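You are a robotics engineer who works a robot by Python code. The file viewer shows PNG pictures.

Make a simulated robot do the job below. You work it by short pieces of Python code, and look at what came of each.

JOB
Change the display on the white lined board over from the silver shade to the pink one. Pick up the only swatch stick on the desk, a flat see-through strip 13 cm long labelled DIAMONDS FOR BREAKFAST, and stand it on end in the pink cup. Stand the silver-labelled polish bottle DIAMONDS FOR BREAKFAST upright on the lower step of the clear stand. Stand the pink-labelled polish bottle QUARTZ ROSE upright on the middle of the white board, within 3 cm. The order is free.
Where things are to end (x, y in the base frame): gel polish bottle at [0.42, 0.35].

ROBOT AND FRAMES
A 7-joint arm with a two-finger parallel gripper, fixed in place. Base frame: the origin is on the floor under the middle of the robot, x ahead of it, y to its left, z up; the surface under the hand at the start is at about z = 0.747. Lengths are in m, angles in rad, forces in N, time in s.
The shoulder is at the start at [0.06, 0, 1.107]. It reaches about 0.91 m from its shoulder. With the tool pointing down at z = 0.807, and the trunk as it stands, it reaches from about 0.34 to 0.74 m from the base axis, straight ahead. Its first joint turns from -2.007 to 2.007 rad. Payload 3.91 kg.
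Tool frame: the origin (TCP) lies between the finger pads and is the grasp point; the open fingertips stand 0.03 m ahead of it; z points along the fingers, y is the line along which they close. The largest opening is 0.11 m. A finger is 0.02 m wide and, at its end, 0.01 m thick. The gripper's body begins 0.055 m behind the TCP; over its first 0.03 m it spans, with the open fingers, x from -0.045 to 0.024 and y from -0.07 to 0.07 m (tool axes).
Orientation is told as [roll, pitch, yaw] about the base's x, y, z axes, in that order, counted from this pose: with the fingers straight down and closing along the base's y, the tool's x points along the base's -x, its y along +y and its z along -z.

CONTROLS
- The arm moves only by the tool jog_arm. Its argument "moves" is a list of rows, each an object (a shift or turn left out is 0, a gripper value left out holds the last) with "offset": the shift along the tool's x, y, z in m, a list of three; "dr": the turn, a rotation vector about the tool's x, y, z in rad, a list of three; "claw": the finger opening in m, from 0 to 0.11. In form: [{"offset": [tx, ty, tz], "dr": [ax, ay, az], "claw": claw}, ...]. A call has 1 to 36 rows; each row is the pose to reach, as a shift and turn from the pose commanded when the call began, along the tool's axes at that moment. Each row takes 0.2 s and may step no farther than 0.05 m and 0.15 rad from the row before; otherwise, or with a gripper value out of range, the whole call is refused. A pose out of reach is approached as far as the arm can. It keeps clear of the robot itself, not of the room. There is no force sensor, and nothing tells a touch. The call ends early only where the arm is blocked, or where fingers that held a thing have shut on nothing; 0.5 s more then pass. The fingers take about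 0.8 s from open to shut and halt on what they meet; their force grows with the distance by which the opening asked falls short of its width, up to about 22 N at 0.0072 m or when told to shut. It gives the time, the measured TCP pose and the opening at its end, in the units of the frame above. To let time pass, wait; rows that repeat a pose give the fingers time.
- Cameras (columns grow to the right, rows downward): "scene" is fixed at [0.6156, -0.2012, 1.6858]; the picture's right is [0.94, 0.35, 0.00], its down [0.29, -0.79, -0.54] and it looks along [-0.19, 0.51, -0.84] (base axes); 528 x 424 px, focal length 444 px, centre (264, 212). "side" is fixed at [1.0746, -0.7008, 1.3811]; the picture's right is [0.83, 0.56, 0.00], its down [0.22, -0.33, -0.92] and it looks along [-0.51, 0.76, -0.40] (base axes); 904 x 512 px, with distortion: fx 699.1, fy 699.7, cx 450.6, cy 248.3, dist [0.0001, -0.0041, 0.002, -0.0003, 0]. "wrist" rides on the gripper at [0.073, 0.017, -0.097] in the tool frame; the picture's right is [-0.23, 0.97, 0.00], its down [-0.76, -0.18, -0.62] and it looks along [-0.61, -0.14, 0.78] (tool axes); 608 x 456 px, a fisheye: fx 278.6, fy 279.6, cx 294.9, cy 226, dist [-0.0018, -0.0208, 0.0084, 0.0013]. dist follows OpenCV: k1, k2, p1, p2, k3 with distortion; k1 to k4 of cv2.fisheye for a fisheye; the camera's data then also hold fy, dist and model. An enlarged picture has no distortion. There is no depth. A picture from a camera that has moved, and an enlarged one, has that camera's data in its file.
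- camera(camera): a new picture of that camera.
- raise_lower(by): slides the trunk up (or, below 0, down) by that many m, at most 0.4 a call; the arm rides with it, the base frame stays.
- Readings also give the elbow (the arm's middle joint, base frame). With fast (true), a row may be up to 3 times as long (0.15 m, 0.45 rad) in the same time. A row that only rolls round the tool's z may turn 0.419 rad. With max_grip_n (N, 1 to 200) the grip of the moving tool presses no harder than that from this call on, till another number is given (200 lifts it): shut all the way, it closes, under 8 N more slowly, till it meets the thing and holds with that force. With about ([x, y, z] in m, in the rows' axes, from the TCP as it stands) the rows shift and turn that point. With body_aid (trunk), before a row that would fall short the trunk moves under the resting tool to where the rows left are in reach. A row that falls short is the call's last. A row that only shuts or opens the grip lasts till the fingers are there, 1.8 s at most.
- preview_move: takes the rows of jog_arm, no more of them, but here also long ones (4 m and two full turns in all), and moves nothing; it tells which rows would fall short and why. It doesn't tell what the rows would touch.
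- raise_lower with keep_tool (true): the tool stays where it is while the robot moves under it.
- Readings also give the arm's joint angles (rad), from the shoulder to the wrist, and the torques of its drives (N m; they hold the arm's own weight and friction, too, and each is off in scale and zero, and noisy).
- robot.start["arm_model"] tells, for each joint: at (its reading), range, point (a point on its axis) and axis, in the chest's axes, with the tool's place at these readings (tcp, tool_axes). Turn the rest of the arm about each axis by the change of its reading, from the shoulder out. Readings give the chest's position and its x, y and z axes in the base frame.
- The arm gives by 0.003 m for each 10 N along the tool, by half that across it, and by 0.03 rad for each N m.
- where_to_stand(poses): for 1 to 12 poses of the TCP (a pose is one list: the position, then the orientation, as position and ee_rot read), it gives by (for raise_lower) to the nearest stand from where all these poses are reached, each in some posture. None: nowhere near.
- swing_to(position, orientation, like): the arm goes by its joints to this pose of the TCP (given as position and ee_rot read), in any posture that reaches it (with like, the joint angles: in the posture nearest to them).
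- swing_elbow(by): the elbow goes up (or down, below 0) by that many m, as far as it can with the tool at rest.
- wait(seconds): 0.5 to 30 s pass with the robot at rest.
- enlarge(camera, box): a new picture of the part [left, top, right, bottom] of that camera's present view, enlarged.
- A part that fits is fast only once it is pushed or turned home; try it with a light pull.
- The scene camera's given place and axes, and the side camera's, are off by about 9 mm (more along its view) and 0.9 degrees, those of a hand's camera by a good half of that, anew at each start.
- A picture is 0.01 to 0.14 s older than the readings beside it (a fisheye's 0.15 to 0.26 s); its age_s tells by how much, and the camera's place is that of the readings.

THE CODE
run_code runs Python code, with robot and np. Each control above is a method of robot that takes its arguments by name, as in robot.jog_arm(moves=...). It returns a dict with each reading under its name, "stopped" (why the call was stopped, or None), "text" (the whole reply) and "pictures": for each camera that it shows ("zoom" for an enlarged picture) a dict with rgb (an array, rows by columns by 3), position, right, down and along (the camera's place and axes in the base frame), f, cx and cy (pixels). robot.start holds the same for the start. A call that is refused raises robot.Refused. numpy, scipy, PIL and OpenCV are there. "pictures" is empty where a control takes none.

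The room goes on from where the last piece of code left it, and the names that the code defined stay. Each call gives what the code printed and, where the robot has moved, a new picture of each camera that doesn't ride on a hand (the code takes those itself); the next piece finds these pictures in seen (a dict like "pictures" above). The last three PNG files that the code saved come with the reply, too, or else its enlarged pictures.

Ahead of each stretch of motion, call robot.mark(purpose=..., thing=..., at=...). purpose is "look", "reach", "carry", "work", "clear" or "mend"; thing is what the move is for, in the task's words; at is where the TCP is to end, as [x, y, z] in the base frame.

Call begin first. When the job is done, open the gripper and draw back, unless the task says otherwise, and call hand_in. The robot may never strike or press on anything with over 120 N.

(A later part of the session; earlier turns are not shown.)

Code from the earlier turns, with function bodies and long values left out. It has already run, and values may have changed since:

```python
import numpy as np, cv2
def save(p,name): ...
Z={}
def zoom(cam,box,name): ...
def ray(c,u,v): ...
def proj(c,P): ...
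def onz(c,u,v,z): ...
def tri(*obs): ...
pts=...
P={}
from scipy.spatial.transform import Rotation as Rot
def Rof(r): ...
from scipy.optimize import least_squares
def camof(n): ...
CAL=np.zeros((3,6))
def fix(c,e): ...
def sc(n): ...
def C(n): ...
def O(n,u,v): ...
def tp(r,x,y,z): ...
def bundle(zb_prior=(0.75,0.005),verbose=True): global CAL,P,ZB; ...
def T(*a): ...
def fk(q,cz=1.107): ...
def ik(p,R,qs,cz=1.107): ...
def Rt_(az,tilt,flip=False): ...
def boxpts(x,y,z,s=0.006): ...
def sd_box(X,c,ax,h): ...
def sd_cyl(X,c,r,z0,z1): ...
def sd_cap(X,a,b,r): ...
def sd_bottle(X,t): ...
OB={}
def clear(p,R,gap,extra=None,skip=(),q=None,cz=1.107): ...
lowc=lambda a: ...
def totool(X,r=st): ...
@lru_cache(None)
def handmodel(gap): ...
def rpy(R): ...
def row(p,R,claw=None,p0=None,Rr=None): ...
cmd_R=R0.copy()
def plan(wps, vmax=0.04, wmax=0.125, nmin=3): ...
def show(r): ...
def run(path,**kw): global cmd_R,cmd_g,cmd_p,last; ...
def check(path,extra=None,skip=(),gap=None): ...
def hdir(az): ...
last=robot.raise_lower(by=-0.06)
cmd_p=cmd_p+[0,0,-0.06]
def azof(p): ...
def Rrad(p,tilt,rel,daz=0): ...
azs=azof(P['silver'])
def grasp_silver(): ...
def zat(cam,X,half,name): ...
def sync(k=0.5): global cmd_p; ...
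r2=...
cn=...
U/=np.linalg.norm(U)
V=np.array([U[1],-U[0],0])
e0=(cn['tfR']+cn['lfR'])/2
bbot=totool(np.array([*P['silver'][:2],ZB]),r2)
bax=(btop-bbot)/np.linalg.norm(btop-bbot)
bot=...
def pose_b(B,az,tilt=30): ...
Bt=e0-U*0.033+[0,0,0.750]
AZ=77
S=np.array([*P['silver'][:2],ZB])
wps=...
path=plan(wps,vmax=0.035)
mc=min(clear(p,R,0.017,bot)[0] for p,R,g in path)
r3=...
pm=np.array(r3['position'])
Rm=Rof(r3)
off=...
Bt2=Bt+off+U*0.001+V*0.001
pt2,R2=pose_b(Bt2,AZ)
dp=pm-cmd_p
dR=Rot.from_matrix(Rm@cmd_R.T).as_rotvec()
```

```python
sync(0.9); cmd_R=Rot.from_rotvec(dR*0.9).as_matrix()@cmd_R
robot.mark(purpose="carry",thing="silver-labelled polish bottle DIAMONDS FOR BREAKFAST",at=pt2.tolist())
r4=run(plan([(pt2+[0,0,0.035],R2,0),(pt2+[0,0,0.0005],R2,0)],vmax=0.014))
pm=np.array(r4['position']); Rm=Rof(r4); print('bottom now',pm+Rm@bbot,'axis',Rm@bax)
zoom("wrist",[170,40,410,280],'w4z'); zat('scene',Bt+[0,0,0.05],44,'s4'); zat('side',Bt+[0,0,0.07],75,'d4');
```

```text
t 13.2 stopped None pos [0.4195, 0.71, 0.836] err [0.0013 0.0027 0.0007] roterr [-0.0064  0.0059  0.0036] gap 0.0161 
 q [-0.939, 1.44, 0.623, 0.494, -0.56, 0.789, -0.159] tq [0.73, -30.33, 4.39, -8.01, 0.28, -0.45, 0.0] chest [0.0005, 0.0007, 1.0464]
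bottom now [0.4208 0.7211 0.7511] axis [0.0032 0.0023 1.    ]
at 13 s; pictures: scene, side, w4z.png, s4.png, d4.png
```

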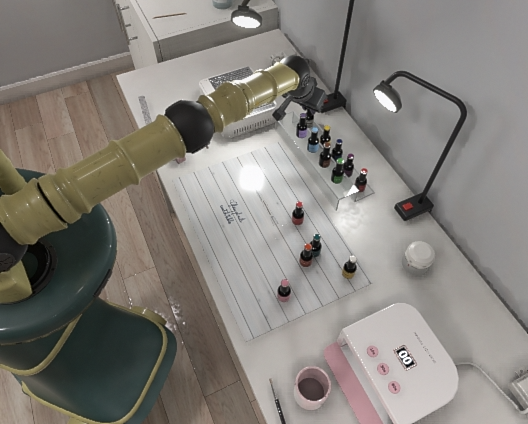

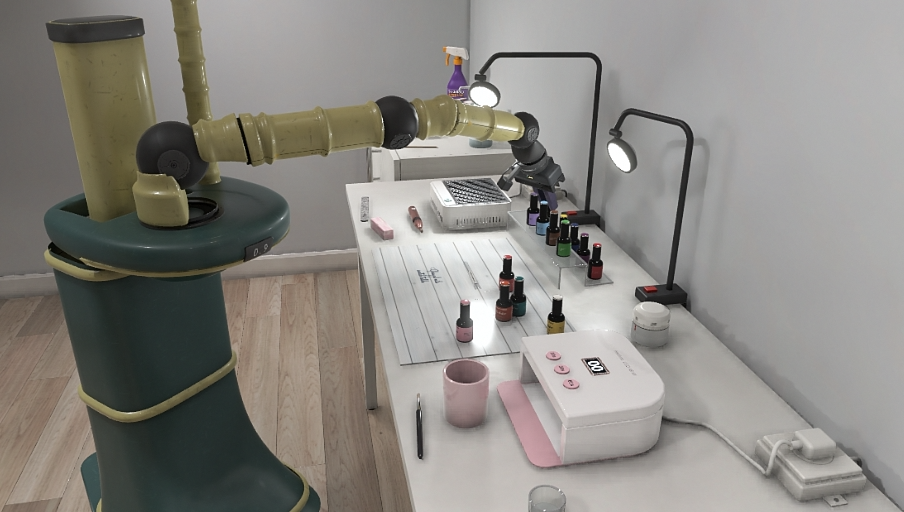

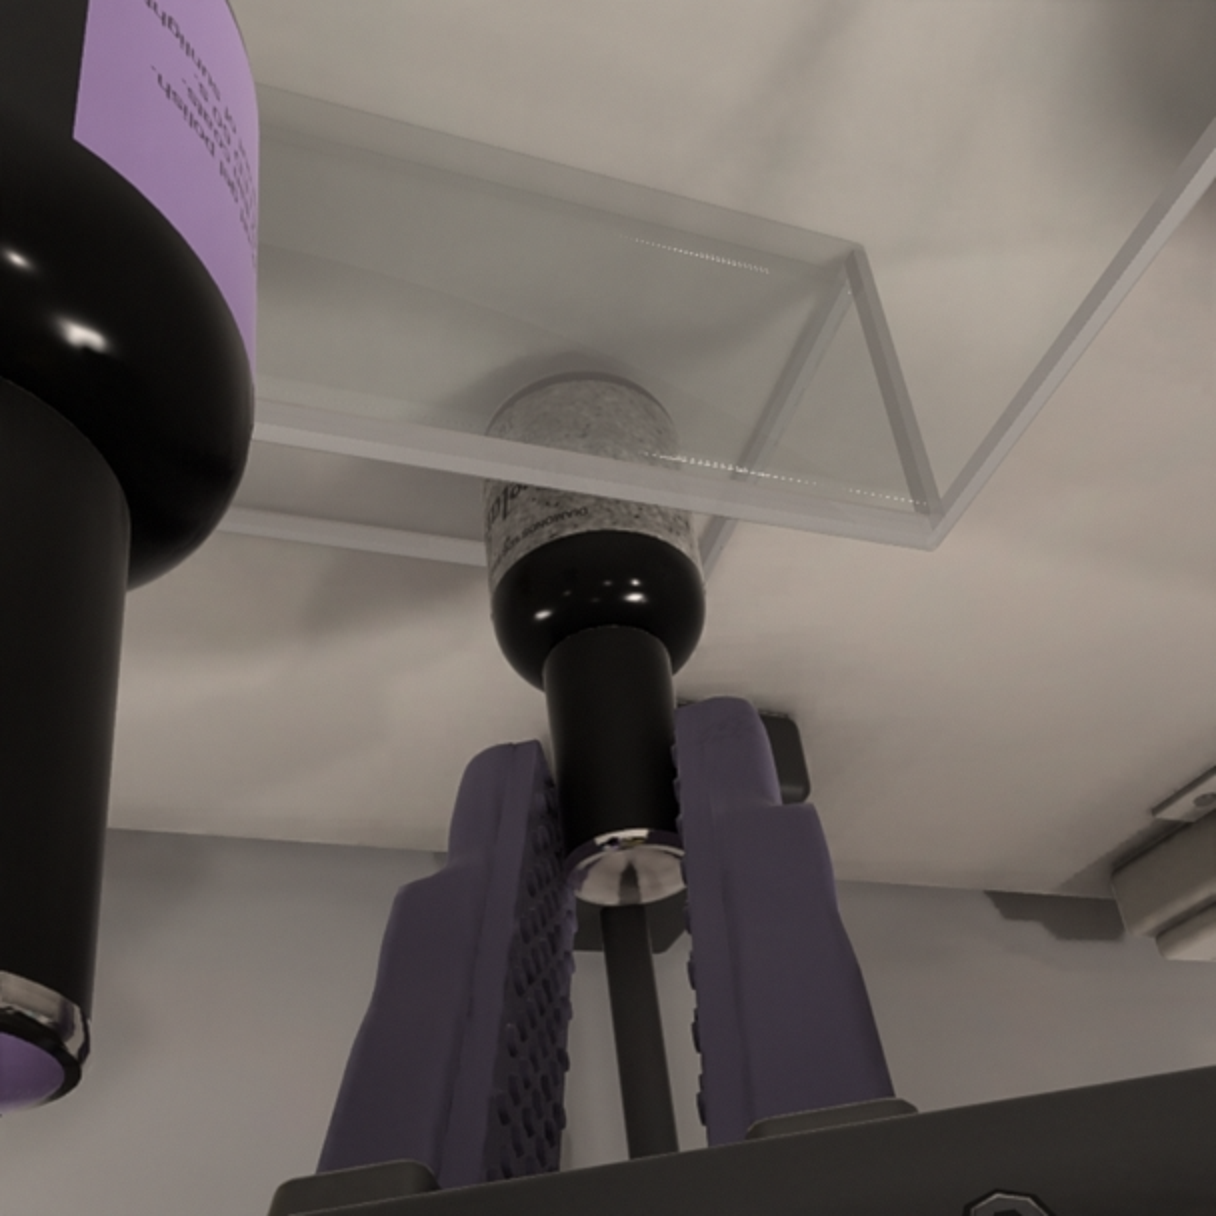

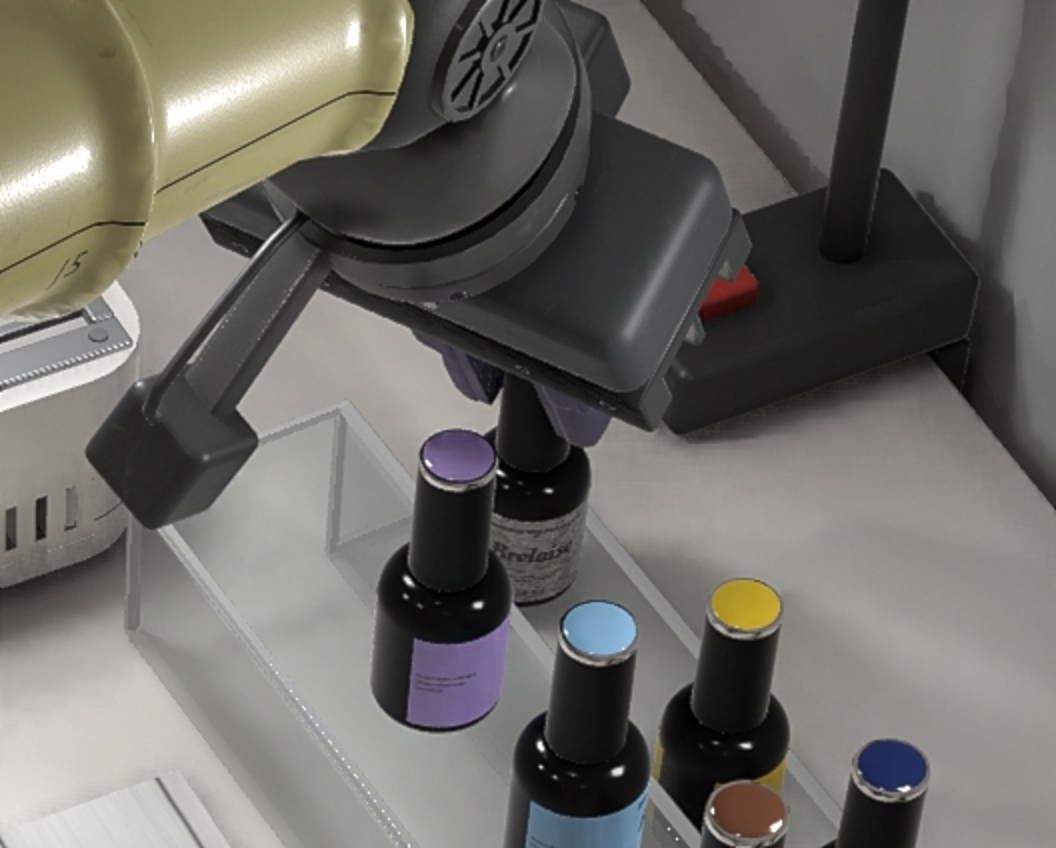

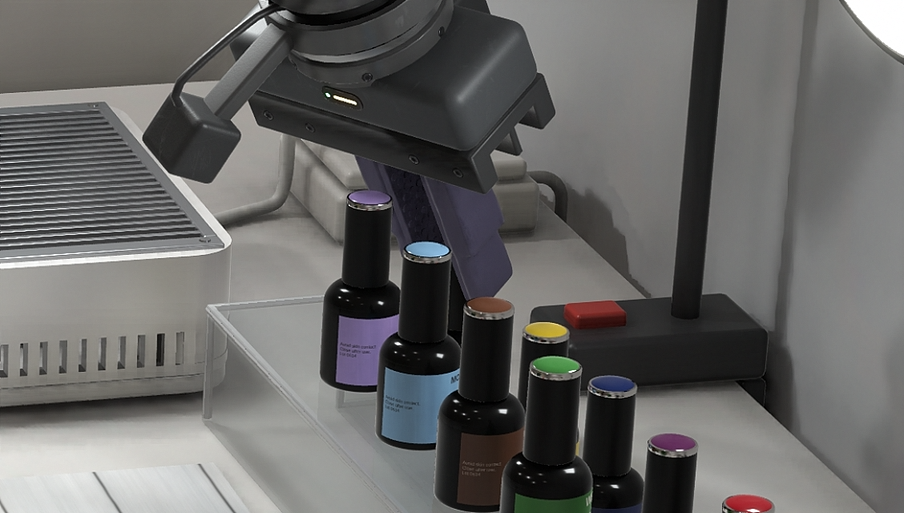

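```python
l0=T(('w1s',766,582),('s_stick',320,241),('d_stick',368,224)); l1=T(('w1s',385,708),('s_stick',420,435),('d_stick',406,321)); print(l0,l1)
print('knot',T(('w1s',556,818),('s_stick',497,281)))
for nm,u,v,z in [('end',1143,443,.752),('nailend',202,775,.751),('edgeA0',380,675,.7495),('edgeB0',380,752,.752),('edgeA1',1120,402,.7495),('edgeB1',1100,480,.752)]:
    print(nm,onz(*O('w1s',u,v),z))
sd=l0[0]-l1[0]; sd[2]=0; sd/=np.linalg.norm(sd); print(sd,np.degrees(np.arctan2(sd[1],sd[0])))
```

```text
(array([0.3885, 0.4229, 0.7524]), [0.0003, 0.0001, 0.0003]) (array([0.4242, 0.383 , 0.7525]), [0.0003, 0.0005, 0.0003])
knot (array([0.4269, 0.4262, 0.7505]), [0.0006, 0.0006])
end [0.3562 0.456  0.752 ]
nailend [0.4443 0.3633 0.751 ]
edgeA0 [0.4218 0.3805 0.7495]
edgeB0 [0.4297 0.3871 0.752 ]
edgeA1 [0.3555 0.4498 0.7495]
edgeB1 [0.3609 0.4555 0.752 ]
[-0.6662  0.7458  0.    ] 131.77338551503172
at 13 s; pictures: none, as the robot has not moved
```

```python
p5=cmd_p-[0,0,0.0013]
robot.mark(purpose="carry",thing="silver-labelled polish bottle DIAMONDS FOR BREAKFAST",at=p5.tolist())
run([(p5,cmd_R,0)])
robot.mark(purpose="clear",thing="silver-labelled polish bottle DIAMONDS FOR BREAKFAST",at=(p5+[0,0,0.07]).tolist())
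run([(p5,cmd_R,0.034)])
sync(0.7); cmd_R=Rot.from_rotvec(0.6*Rot.from_matrix(Rof(last)@cmd_R.T).as_rotvec()).as_matrix()@cmd_R
P['silver2']=np.array([0.4225,0.7195,0.823]); OB['silver2']=lambda X: sd_bottle(X,np.array([0.4225,0.7195,0.823]))
sd=hdir(134.2); send=np.array([0.3555,0.4558,0.751]); Gs=send-sd*0.092
Rk=Rt_(134.2-180,0); gk=np.array([Gs[0],Gs[1],ZB+0.0303]); prek=gk+[0,0,0.03]
wps=[(cmd_p+[-0.003,-0.005,0.04],Rt_(AZ,30),0.034),(cmd_p+[-0.02,-0.045,0.09],Rt_(AZ-3,29),0.034),(np.array([0.39,0.56,0.935]),Rrad([0.39,0.56],20,-15),0.032),(np.array([0.41,0.42,0.885]),Rrad([0.41,0.42],4,-80),0.03),(gk+[0,0,0.065],Rk,0.03),(prek,Rk,0.03)]
path=plan(wps); check(path)
print([clear(p,R,0.034)[0] for p,R,g in path])
zat('scene',Bt+[0,0,0.05],44,'s5');
```

```text
t 13.7 stopped None pos [0.4177, 0.7096, 0.8348] err [-0.0005  0.0023  0.0008] roterr [-0.0049  0.0038  0.0006] gap 0.0161 
 q [-0.941, 1.443, 0.623, 0.489, -0.559, 0.789, -0.161] tq [0.29, -28.8, 3.83, -7.41, 0.26, -0.53, 0.0] chest [0.0005, 0.0006, 1.0465]
t 14.2 stopped None pos [0.4178, 0.7097, 0.8344] err [-0.0004  0.0024  0.0004] roterr [-0.0049  0.0038  0.0026] gap 0.0339 
 q [-0.942, 1.445, 0.623, 0.483, -0.559, 0.791, -0.162] tq [0.79, -29.09, 4.47, -7.76, 0.35, -0.45, -0.05] chest [0.0005, 0.0007, 1.0464]
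23 rows; min clearance (0.006, 'silver2') ik err 0.0 q end [-0.8376  0.9089 -0.0188  1.6584  0.0273  0.5747  1.6025]
every row is in reach
[(0.006, 'silver2'), (0.021, 'silver2'), (0.042, 'lilac'), (0.029, 'lilac'), (0.029, 'lilac'), (0.041, 'lilac'), (0.054, 'lblue'), (0.063, 'lblue'), (0.072, 'lilac'), (0.08, 'lilac'), (0.085, 'lblue'), (0.088, 'lblue'), (0.092, 'lblue'), (0.097, 'lblue'), (0.101, 'red'), (0.094, 'red'), (0.088, 'red'), (0.082, 'red'), (0.069, 'red'), (0.049, 'red'), (0.037, 'red'), (0.031, 'red'), (0.031, 'red')]
at 14 s; pictures: scene, side, s5.png
```

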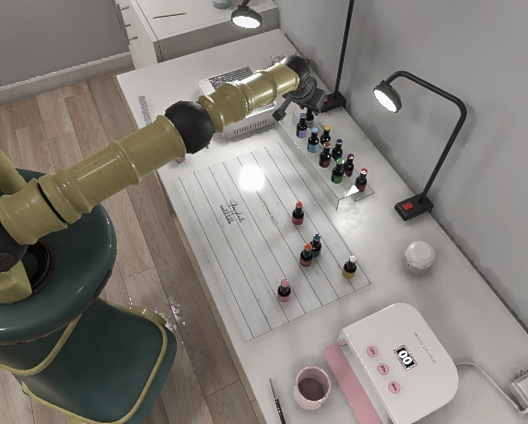

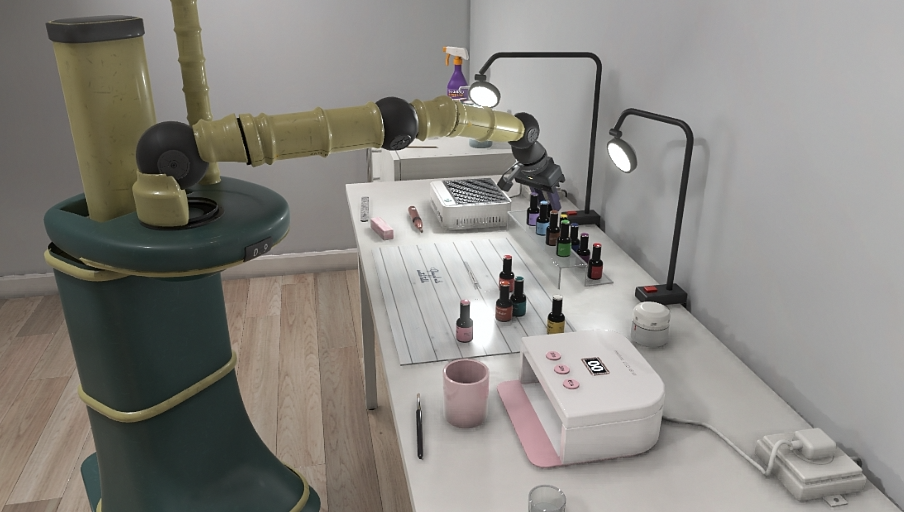

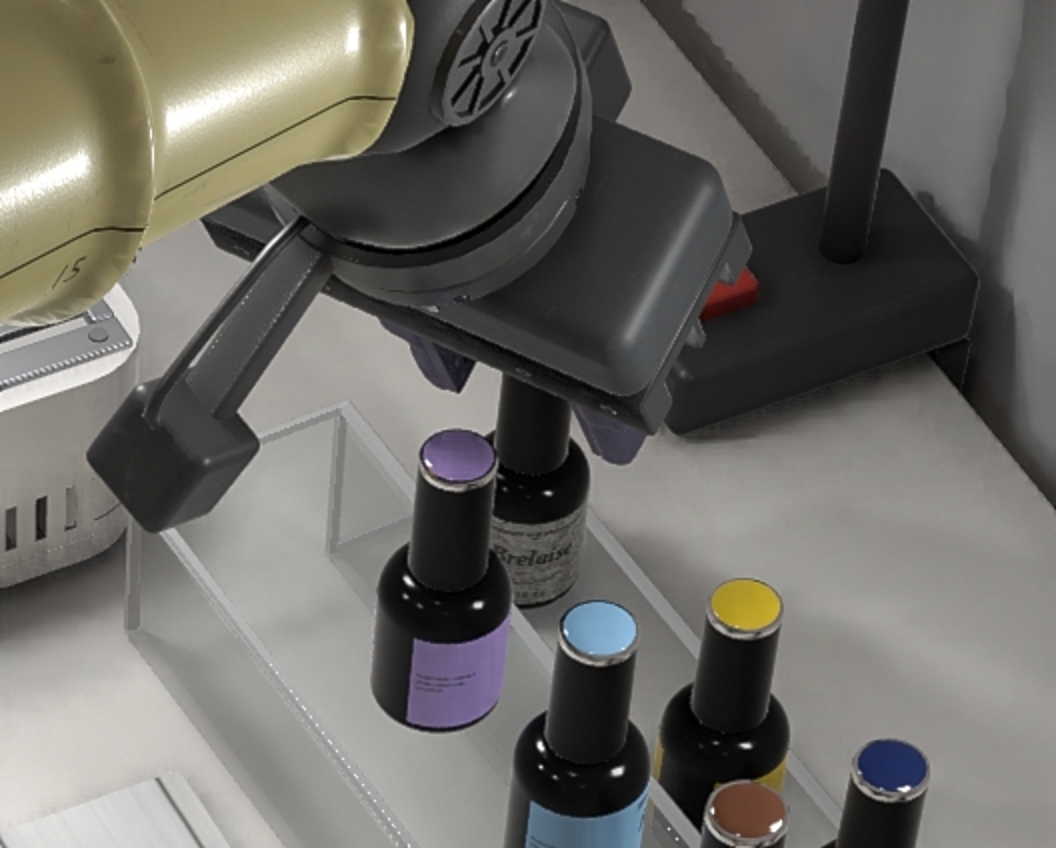

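```python
robot.mark(purpose="reach",thing="swatch stick",at=gk.tolist())
r6=run(path)
zoom("wrist",[170,40,410,280],'w6z'); zat('scene',Bt+[0.02,-0.02,0.05],50,'s6'); zat('side',Gs+[0,0,0.03],75,'d6');
```

```text
t 19.4 stopped None pos [0.418, 0.3908, 0.8108] err [-0.0016  0.001   0.001 ] roterr [-0.0028  0.      0.0014] gap 0.0313 
 q [-0.817, 0.909, 0.016, 1.658, -0.026, 0.574, 1.648] tq [0.29, -23.37, 0.9, -6.68, 0.32, 0.09, -0.06] chest [0.0005, 0.0007, 1.0468]
at 19 s; pictures: scene, side, w6z.png, s6.png, d6.png
```

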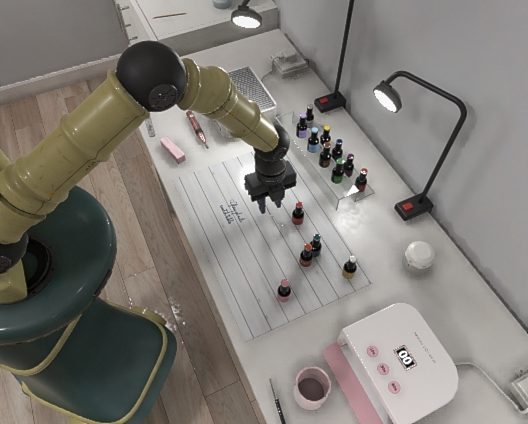

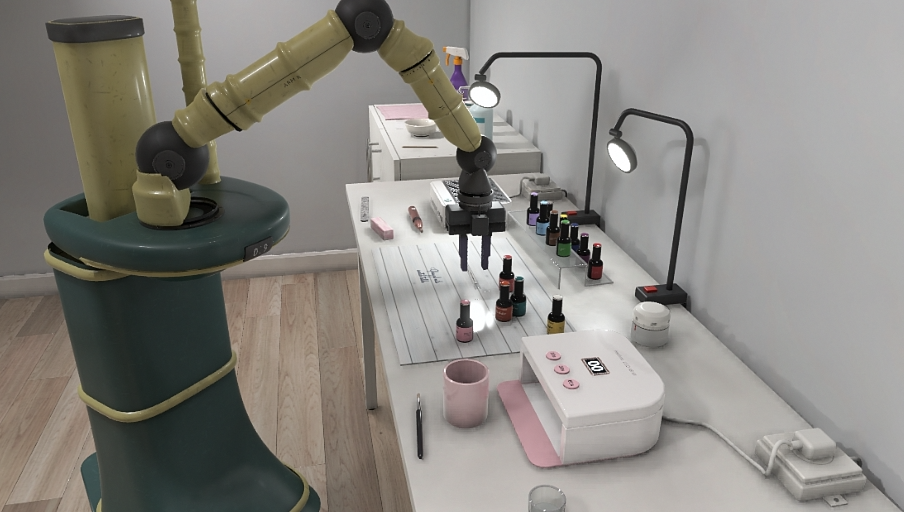

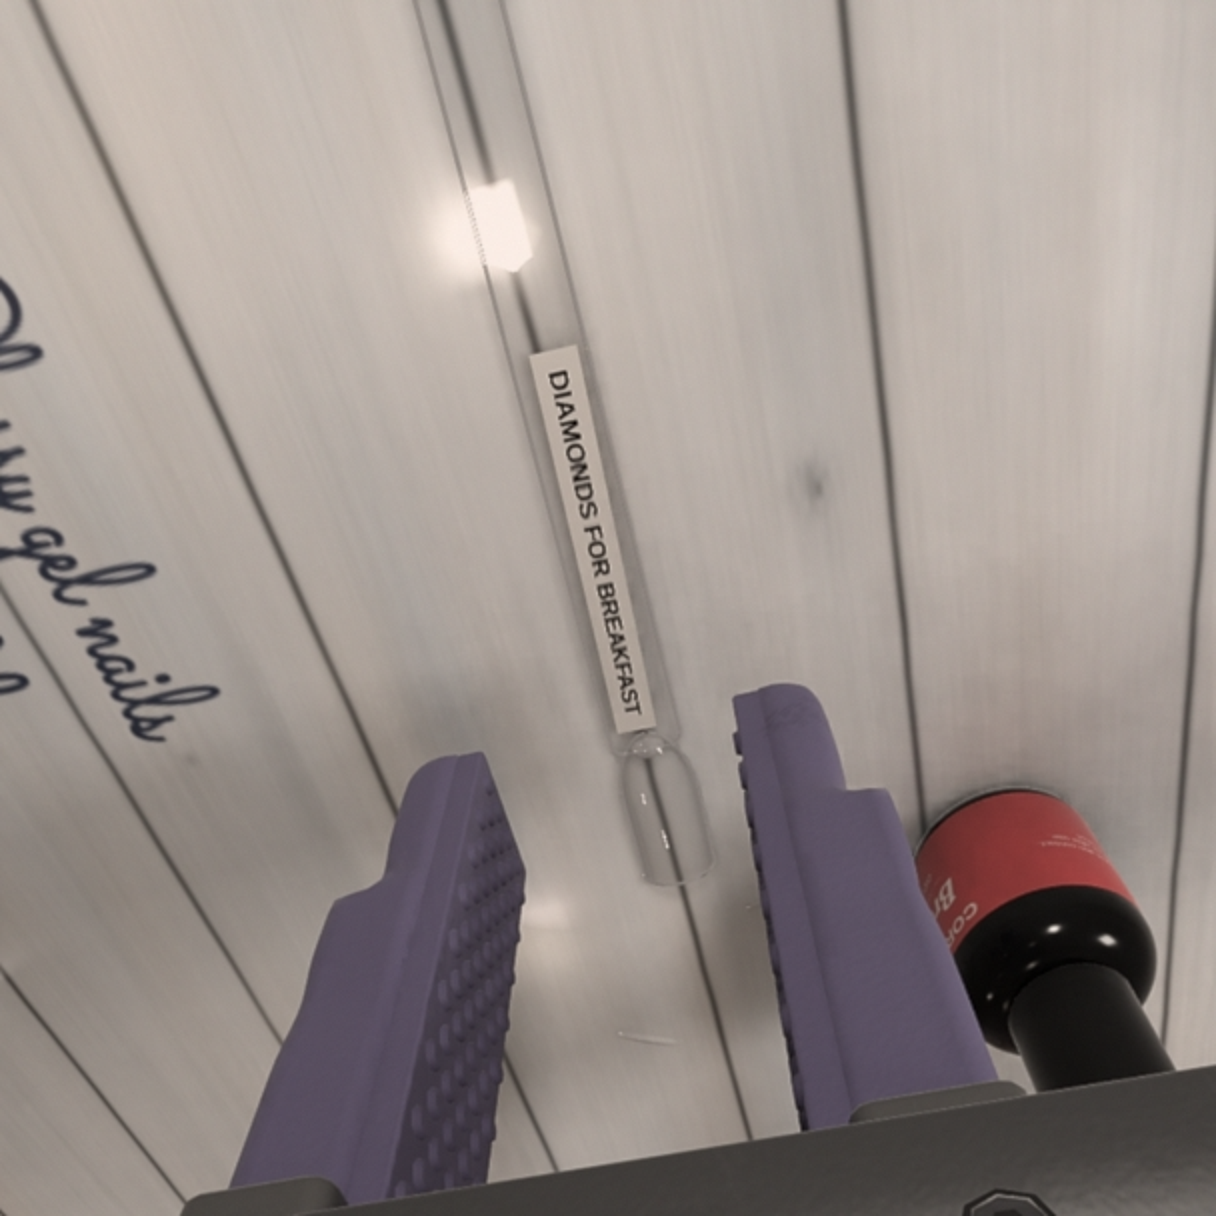

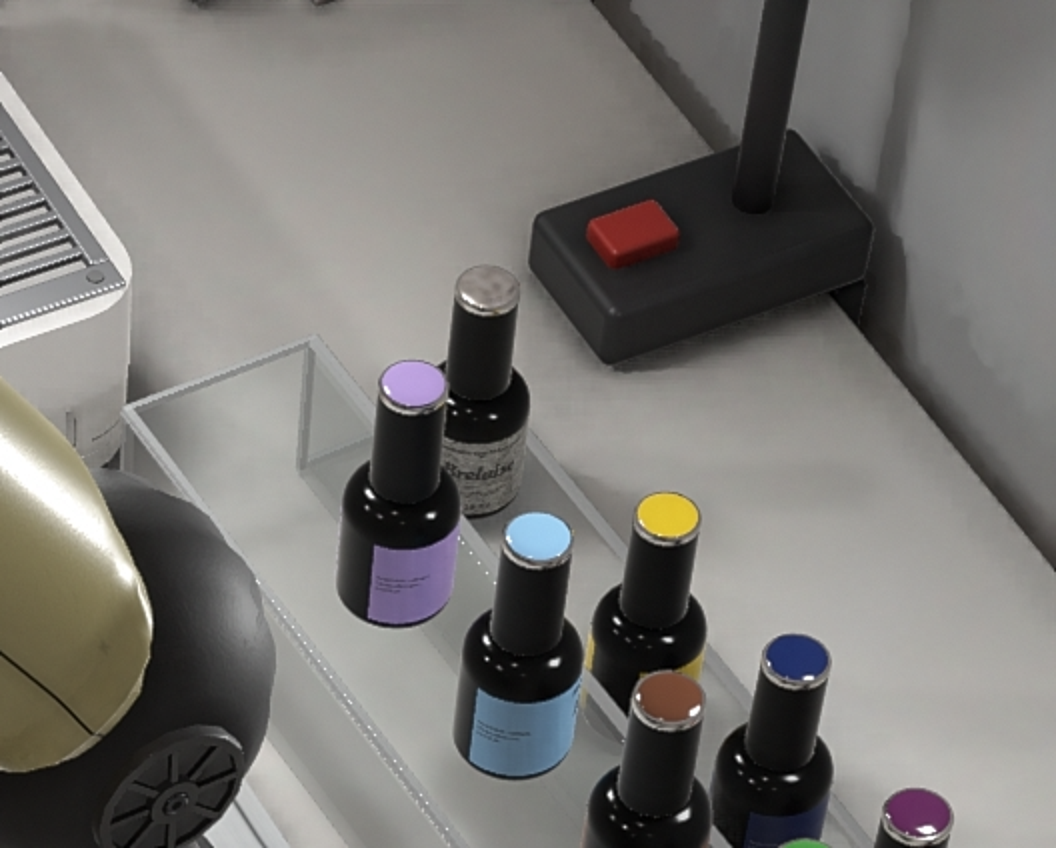

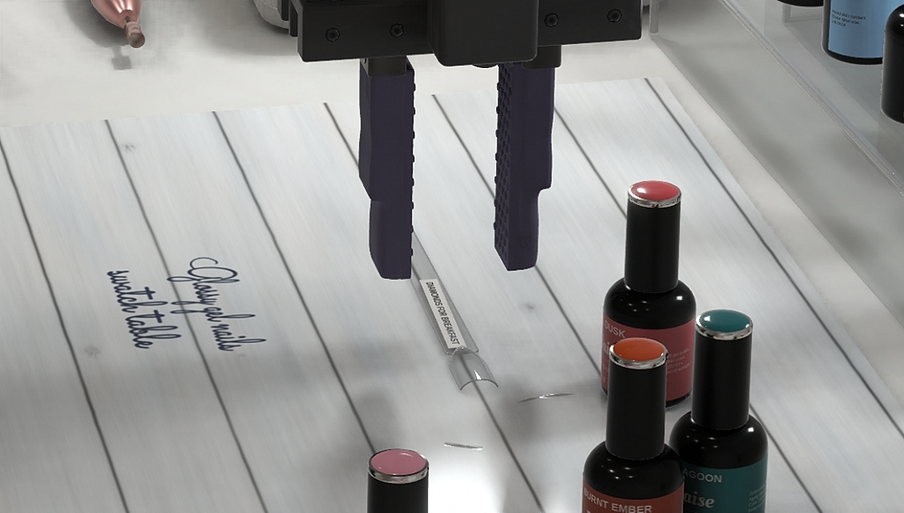

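```python
print(T(('w6z',554,350),('w1s',766,582),('s_stick',320,241),('d_stick',368,224)),T(('w6z',637,730),('w1s',385,708),('s_stick',420,435),('d_stick',406,321)),T(('w6z',815,487),('w1s',556,818),('s_stick',497,281)))
print(T(('w6z',554,350),('w1s',766,582)),T(('w6z',637,730),('w1s',385,708)),T(('w6z',815,487),('w1s',556,818)))
for nm,u,v in [('L top',416,5),('R top',501,0),('L mid',511,355),('R mid',586,343),('L bot',610,735),('R bot',679,724),('lab0',554,350),('lab1',637,730)]:
    X=onz(*O('w6z',u,v),.752); print(nm,X,totool(X,r6))
g=r6['finger_gap']/2+0.0007
for n,u,v,X in [('w6z',483,751,tp(r6,.01,-g,.03)),('w6z',526,872,tp(r6,-.01,-g,.03)),('w6z',733,696,tp(r6,.01,g,.03)),('d6',411,278,tp(r6,-.01,-g,.03)),('d6',507,270,tp(r6,-.01,g,.03))]: print(n,proj(C(n),X)*sc(n)-[u,v])
print('silver now',onz(*O('s6',487,287),0.823))
```

```text
(array([0.3881, 0.425 , 0.7505]), [0.0011, 0.001, 0.0007, 0.0011]) (array([0.424 , 0.3848, 0.7508]), [0.0013, 0.0011, 0.0002, 0.0014]) (array([0.4273, 0.4287, 0.7477]), [0.0006, 0.0011, 0.0011])
(array([0.3887, 0.4257, 0.7489]), [0.0004, 0.0004]) (array([0.4252, 0.3852, 0.7487]), [0.0003, 0.0003]) (array([0.4282, 0.429 , 0.7465]), [0.0004, 0.0004])
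L top [0.3602 0.4476 0.752 ] [ 0.0811 -0.0016  0.0586]
R top [0.3678 0.4526 0.752 ] [0.0794 0.0073 0.0586]
L mid [0.3838 0.4231 0.752 ] [ 0.0471 -0.0018  0.0587]
R mid [0.3913 0.4291 0.752 ] [0.0462 0.0077 0.0587]
L bot [0.4208 0.3839 0.752 ] [-0.0068 -0.0028  0.0588]
R bot [0.429  0.3909 0.752 ] [-0.0075  0.0081  0.0588]
lab0 [0.3882 0.4263 0.752 ] [0.0464 0.0036 0.0587]
lab1 [0.4239 0.3867 0.752 ] [-0.0069  0.0015  0.0588]
w6z [-11.3815  -5.728 ]
w6z [-7.6046 -0.318 ]
w6z [-10.5543  -7.1991]
d6 [ 1.7573 -3.5512]
d6 [ 2.1683 -3.2185]
silver now [0.4222 0.7195 0.823 ]
at 19 s; pictures: none, as the robot has not moved
```

```python
rr=robot.camera(camera='wrist'); wc=rr['pictures']['wrist']; print(rr.get('position'),rr.get('ee_rot'),rr.get('finger_gap'),r6['position'],r6['ee_rot'])
r6b=rr if 'position' in rr else r6
Rw=Rof(r6b); camT=dict(position=totool(np.array(wc['position']),r6b),right=Rw.T@wc['right'],down=Rw.T@wc['down'],along=Rw.T@wc['along']); print(camT, Z['w6z']['position'],wc['position'])
def CT(n,e):
    c={k:v for k,v in Z[n].items() if k!='rgb'}; c.update(camT); return fix(c,e)
fo=[('w0_fing',186,780,-1,-1,.11),('w0_fing',120,662,1,-1,.11),('w0_fing',1019,610,-1,1,.11),('w0_fing',1021,465,1,1,.11),
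('w1z',337,641,1,-1,.0442),('w1z',393,778,-1,-1,.0442),('w1z',749,549,1,1,.0442),('w6z',483,751,1,-1,.0313),('w6z',526,872,-1,-1,.0313),('w6z',733,696,1,1,.0313),('w2z',419,585,1,-1,.0161),('w2z',627,538,1,1,.0161)]
def f(x):
    r=[]
    for n,u,v,sx,sy,g in fo: r+=list((proj(CT(n,x[:6]),[sx*(.01+x[7]),sy*(g/2+x[6]),.03])*2-[u,v])/1.5)
    return np.r_[r,(x[:3]-CAL[2,:3])/.002,(x[3:6]-CAL[2,3:])/.003,x[6:]/.001]
s=least_squares(f,np.r_[CAL[2],0,0],x_scale=.001); print(s.x,np.sqrt(np.diag(np.linalg.inv(s.jac.T@s.jac))),np.abs(s.fun).max()); ew=s.x[:6]
c=CT('w6z',ew)
# board lines in this picture: index, two points each
lines={-2:[(0,594),(281,1044)],-1:[(33,0),(395,812)],0:[(441,0),(749,1138)],1:[(841,0),(922,820)],2:[(1213,300),(1165,1030)]}
for zt in (0.058,0.060,0.062,0.064):
    ys=[np.mean([onz(c,u/2,v/2,zt)[1] for u,v in lines[i]]) for i in sorted(lines)]
    print(zt,np.diff(ys),np.polyfit(range(5),ys,1)[0])
for nm,u,v in [('L top',416,5),('R top',501,0),('L mid',511,355),('R mid',586,343),('L bot',610,735),('R bot',679,724),('nail end',677,884)]:
    print(nm,onz(c,u/2,v/2,0.0588))
```

```text
None None None [0.418, 0.3908, 0.8108] [-0.002, -0.002, -0.798]
{'position': array([ 0.0715,  0.0174, -0.0954]), 'right': array([-0.2297,  0.9733, -0.0006]), 'down': array([-0.7611, -0.18  , -0.6232]), 'along': array([-0.6067, -0.1427,  0.7821])} [0.3806 0.4544 0.906 ] [0.3806 0.4544 0.906 ]
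[ 0.0006  0.0025 -0.0008 -0.0034  0.0036  0.0035  0.0009 -0.0004] [0.0004 0.0004 0.0004 0.0029 0.0024 0.0014 0.0001 0.0001] 1.0368045437733902
0.058 [0.0405 0.0428 0.0412 0.0418] 0.041688968679195824
0.06 [0.0411 0.0434 0.0417 0.0424] 0.042225113196289965
0.062 [0.0416 0.0439 0.0423 0.0429] 0.04276125771338412
0.064 [0.0421 0.0445 0.0428 0.0435] 0.04329740223047827
L top [ 0.0823 -0.0029  0.0588]
R top [0.0805 0.0061 0.0588]
L mid [ 0.048  -0.003   0.0588]
R mid [0.0471 0.0066 0.0588]
L bot [-0.0061 -0.0038  0.0588]
R bot [-0.0067  0.0072  0.0588]
nail end [-0.0362  0.0006  0.0588]
at 19 s; pictures: none, as the robot has not moved
```

```python
gk=cmd_p+cmd_R@np.array([0.0025,0.0016,0.0302])
robot.mark(purpose="reach",thing="swatch stick",at=gk.tolist())
r7=run(plan([(gk,cmd_R,0.026)],vmax=0.012))
zoom("wrist",[245,160,365,280],'w7z'); zat('side',Gs+[0,0,0.01],40,'d7'); zat('scene',Gs+[0,0,0.01],30,'s7'); print(Z['w7z']['position'])
```

```text
t 20.9 stopped None pos [0.4177, 0.3922, 0.7805] err [-0.0013 -0.0006  0.0009] roterr [-0.0028  0.      0.0014] gap 0.028 
 q [-0.824, 0.974, 0.01, 1.639, -0.021, 0.531, 1.649] tq [0.74, -24.15, 0.72, -5.67, 0.26, 0.04, -0.09] chest [0.0005, 0.0006, 1.0468]
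[0.3807 0.4569 0.8775]
at 21 s; pictures: scene, side, w7z.png, d7.png, s7.png
```

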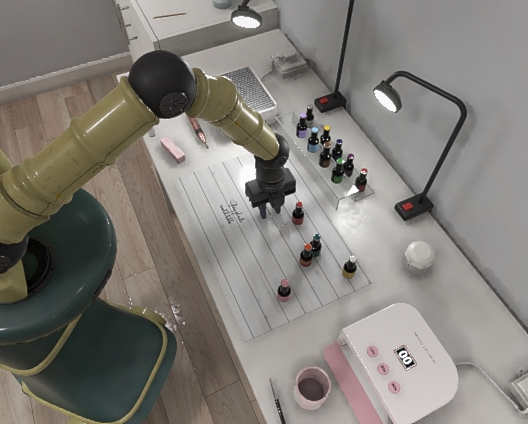

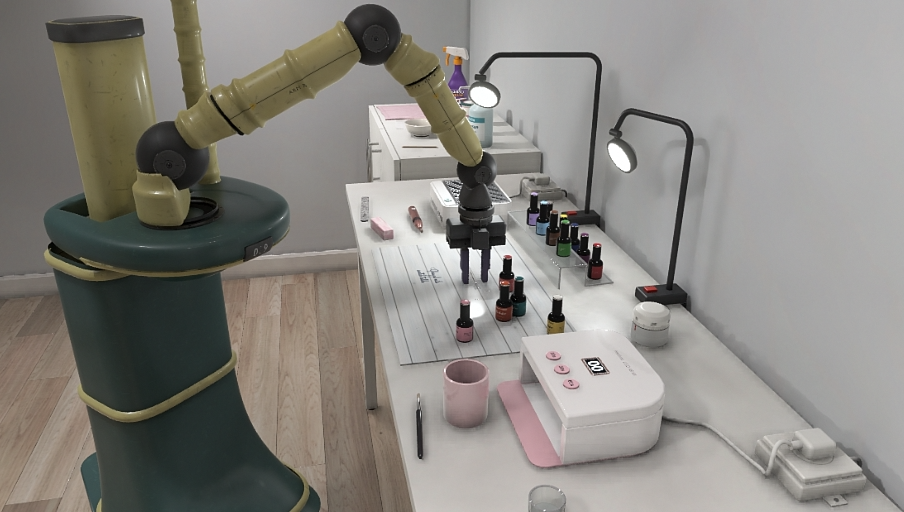

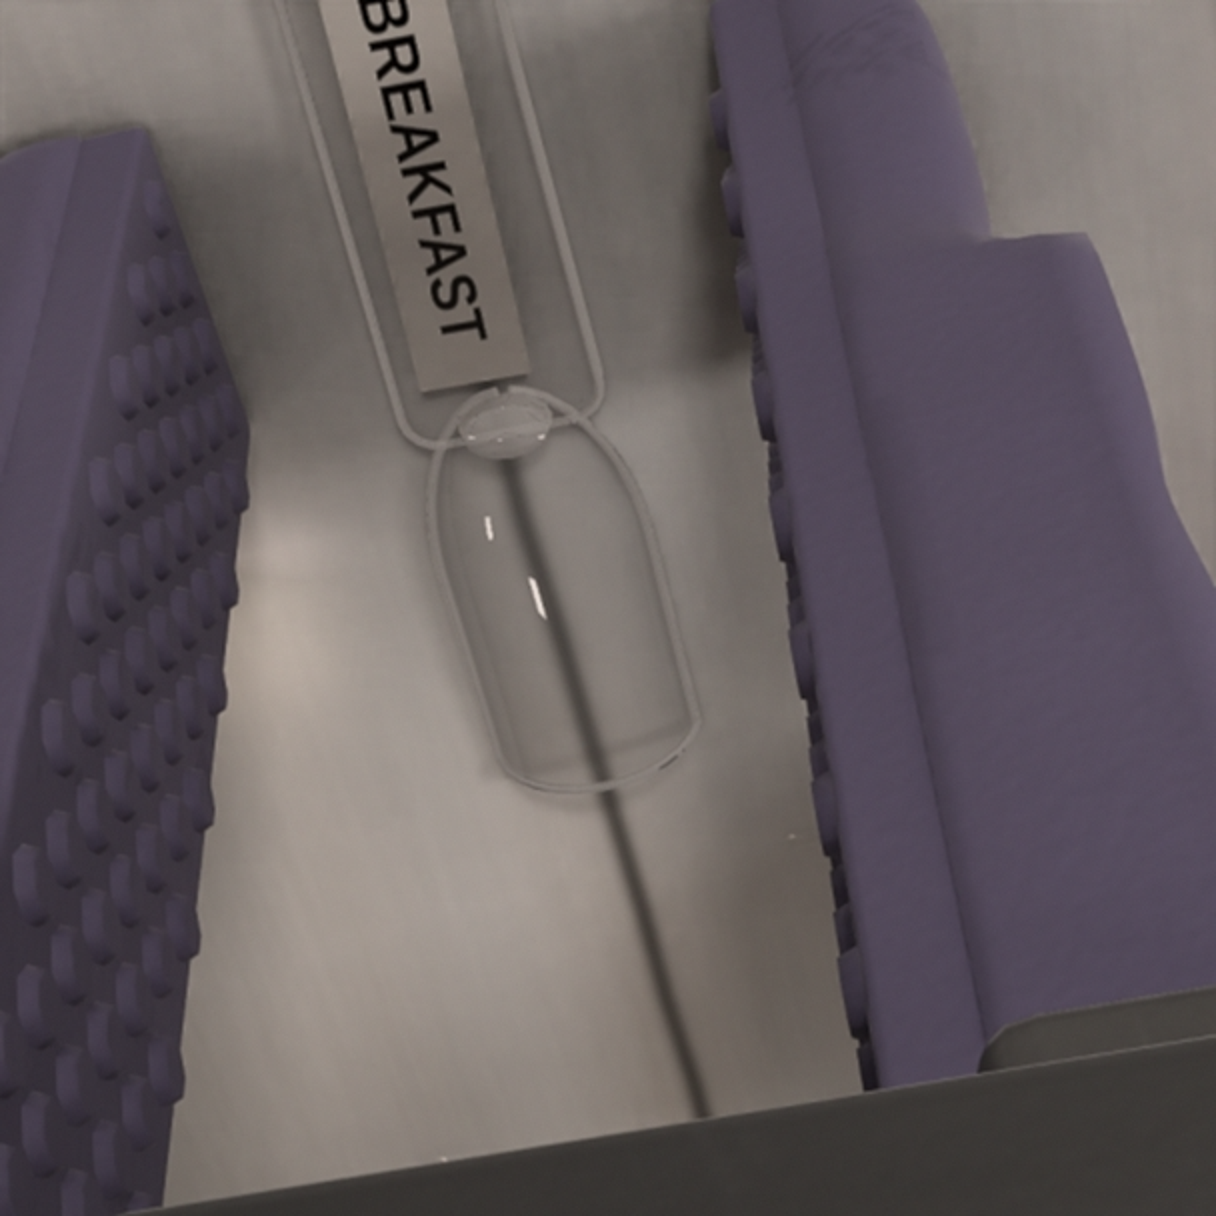

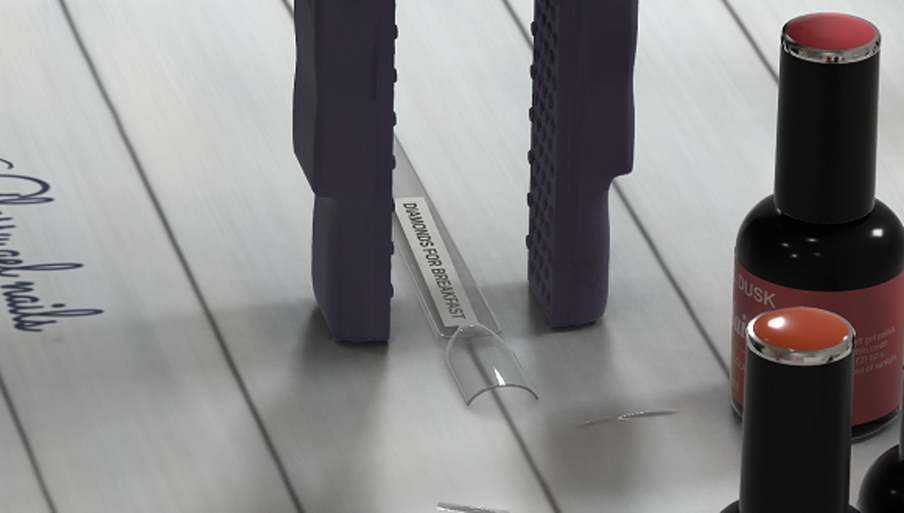

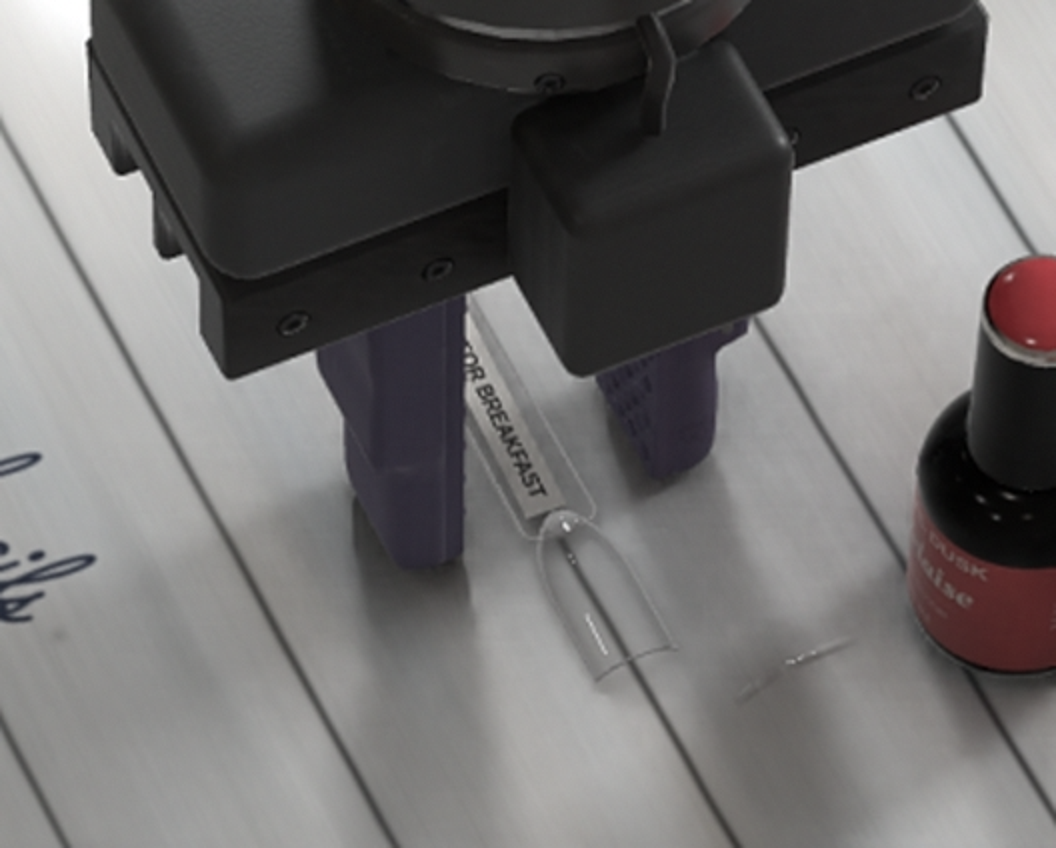

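```python
fc=T(('w7z',249,420),('d7',388,342)); lc=T(('w7z',421,392),('d7',445,327)); ec=T(('w7z',409,442),('d7',440,337)); nc=T(('w7z',505,772),('d7',468,405)); nc2=T(('w7z',701,720),('d7',538,399))
print(fc,lc,ec,nc,nc2,sep='\n')
print(T(('w7z',249,420),('s7',463,557)),T(('w7z',421,392),('s7',530,519)),T(('w7z',505,772),('s7',598,681)),T(('w7z',701,720),('s7',678,648)),sep='\n')
zoom("wrist",[170,40,410,280],'w7y');
```

```text
(array([0.4149, 0.375 , 0.7498]), [0.0008, 0.0008])
(array([0.4219, 0.3827, 0.7516]), [0.0007, 0.0007])
(array([0.4231, 0.3793, 0.7514]), [0.0008, 0.0008])
(array([0.4405, 0.3604, 0.7508]), [0.0009, 0.0009])
(array([0.4489, 0.37  , 0.7504]), [0.0008, 0.0008])
(array([0.4154, 0.3745, 0.7487]), [0.0005, 0.0005])
(array([0.4225, 0.3825, 0.7507]), [0.0003, 0.0003])
(array([0.4407, 0.3604, 0.7504]), [0.0007, 0.0007])
(array([0.4494, 0.3697, 0.7497]), [0.0006, 0.0006])
at 21 s; pictures: w7y.png
```

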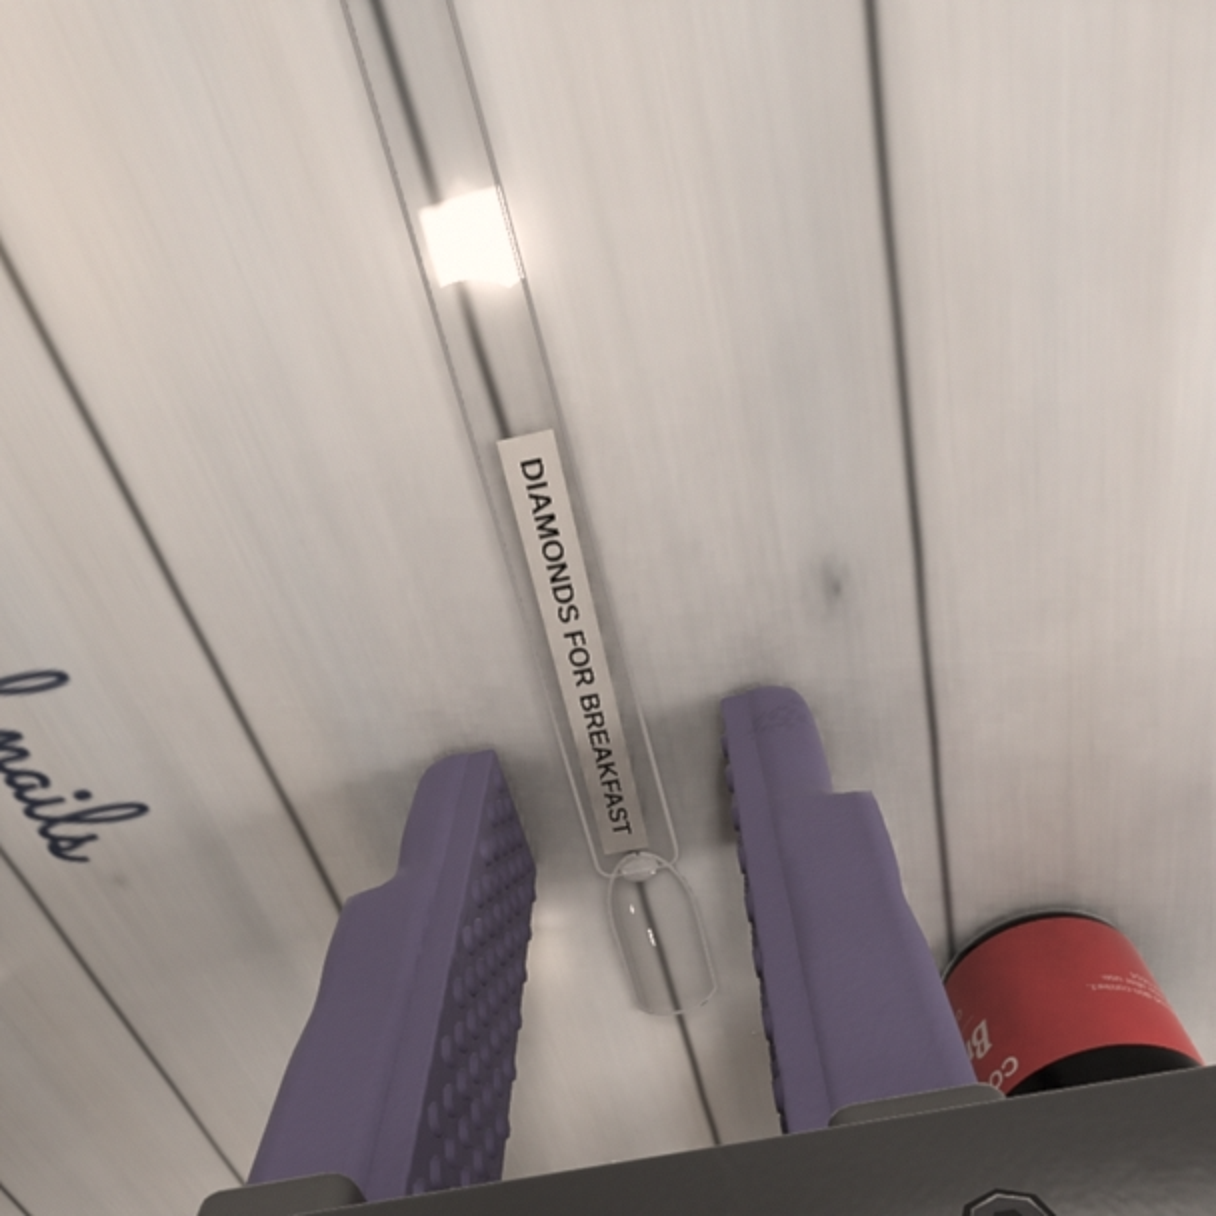

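```python
gk=cmd_p-[0,0,0.0005]
robot.mark(purpose="reach",thing="swatch stick",at=gk.tolist())
r8=run([(gk,cmd_R,0.018),(gk,cmd_R,0.0)],max_grip_n=12)
zoom("wrist",[170,40,410,280],'w8z'); zat('side',Gs+[0,0,0.01],40,'d8');
```

```text
t 22.0 stopped None pos [0.4181, 0.3926, 0.7802] err [-0.0009 -0.0002  0.0011] roterr [-0.0028  0.      0.0014] gap 0.0105 
 q [-0.824, 0.974, 0.012, 1.635, -0.021, 0.534, 1.648] tq [0.59, -23.15, 0.85, -6.2, 0.25, 0.11, -0.07] chest [0.0005, 0.0006, 1.0468]
at 22 s; pictures: scene, side, w8z.png, d8.png
```

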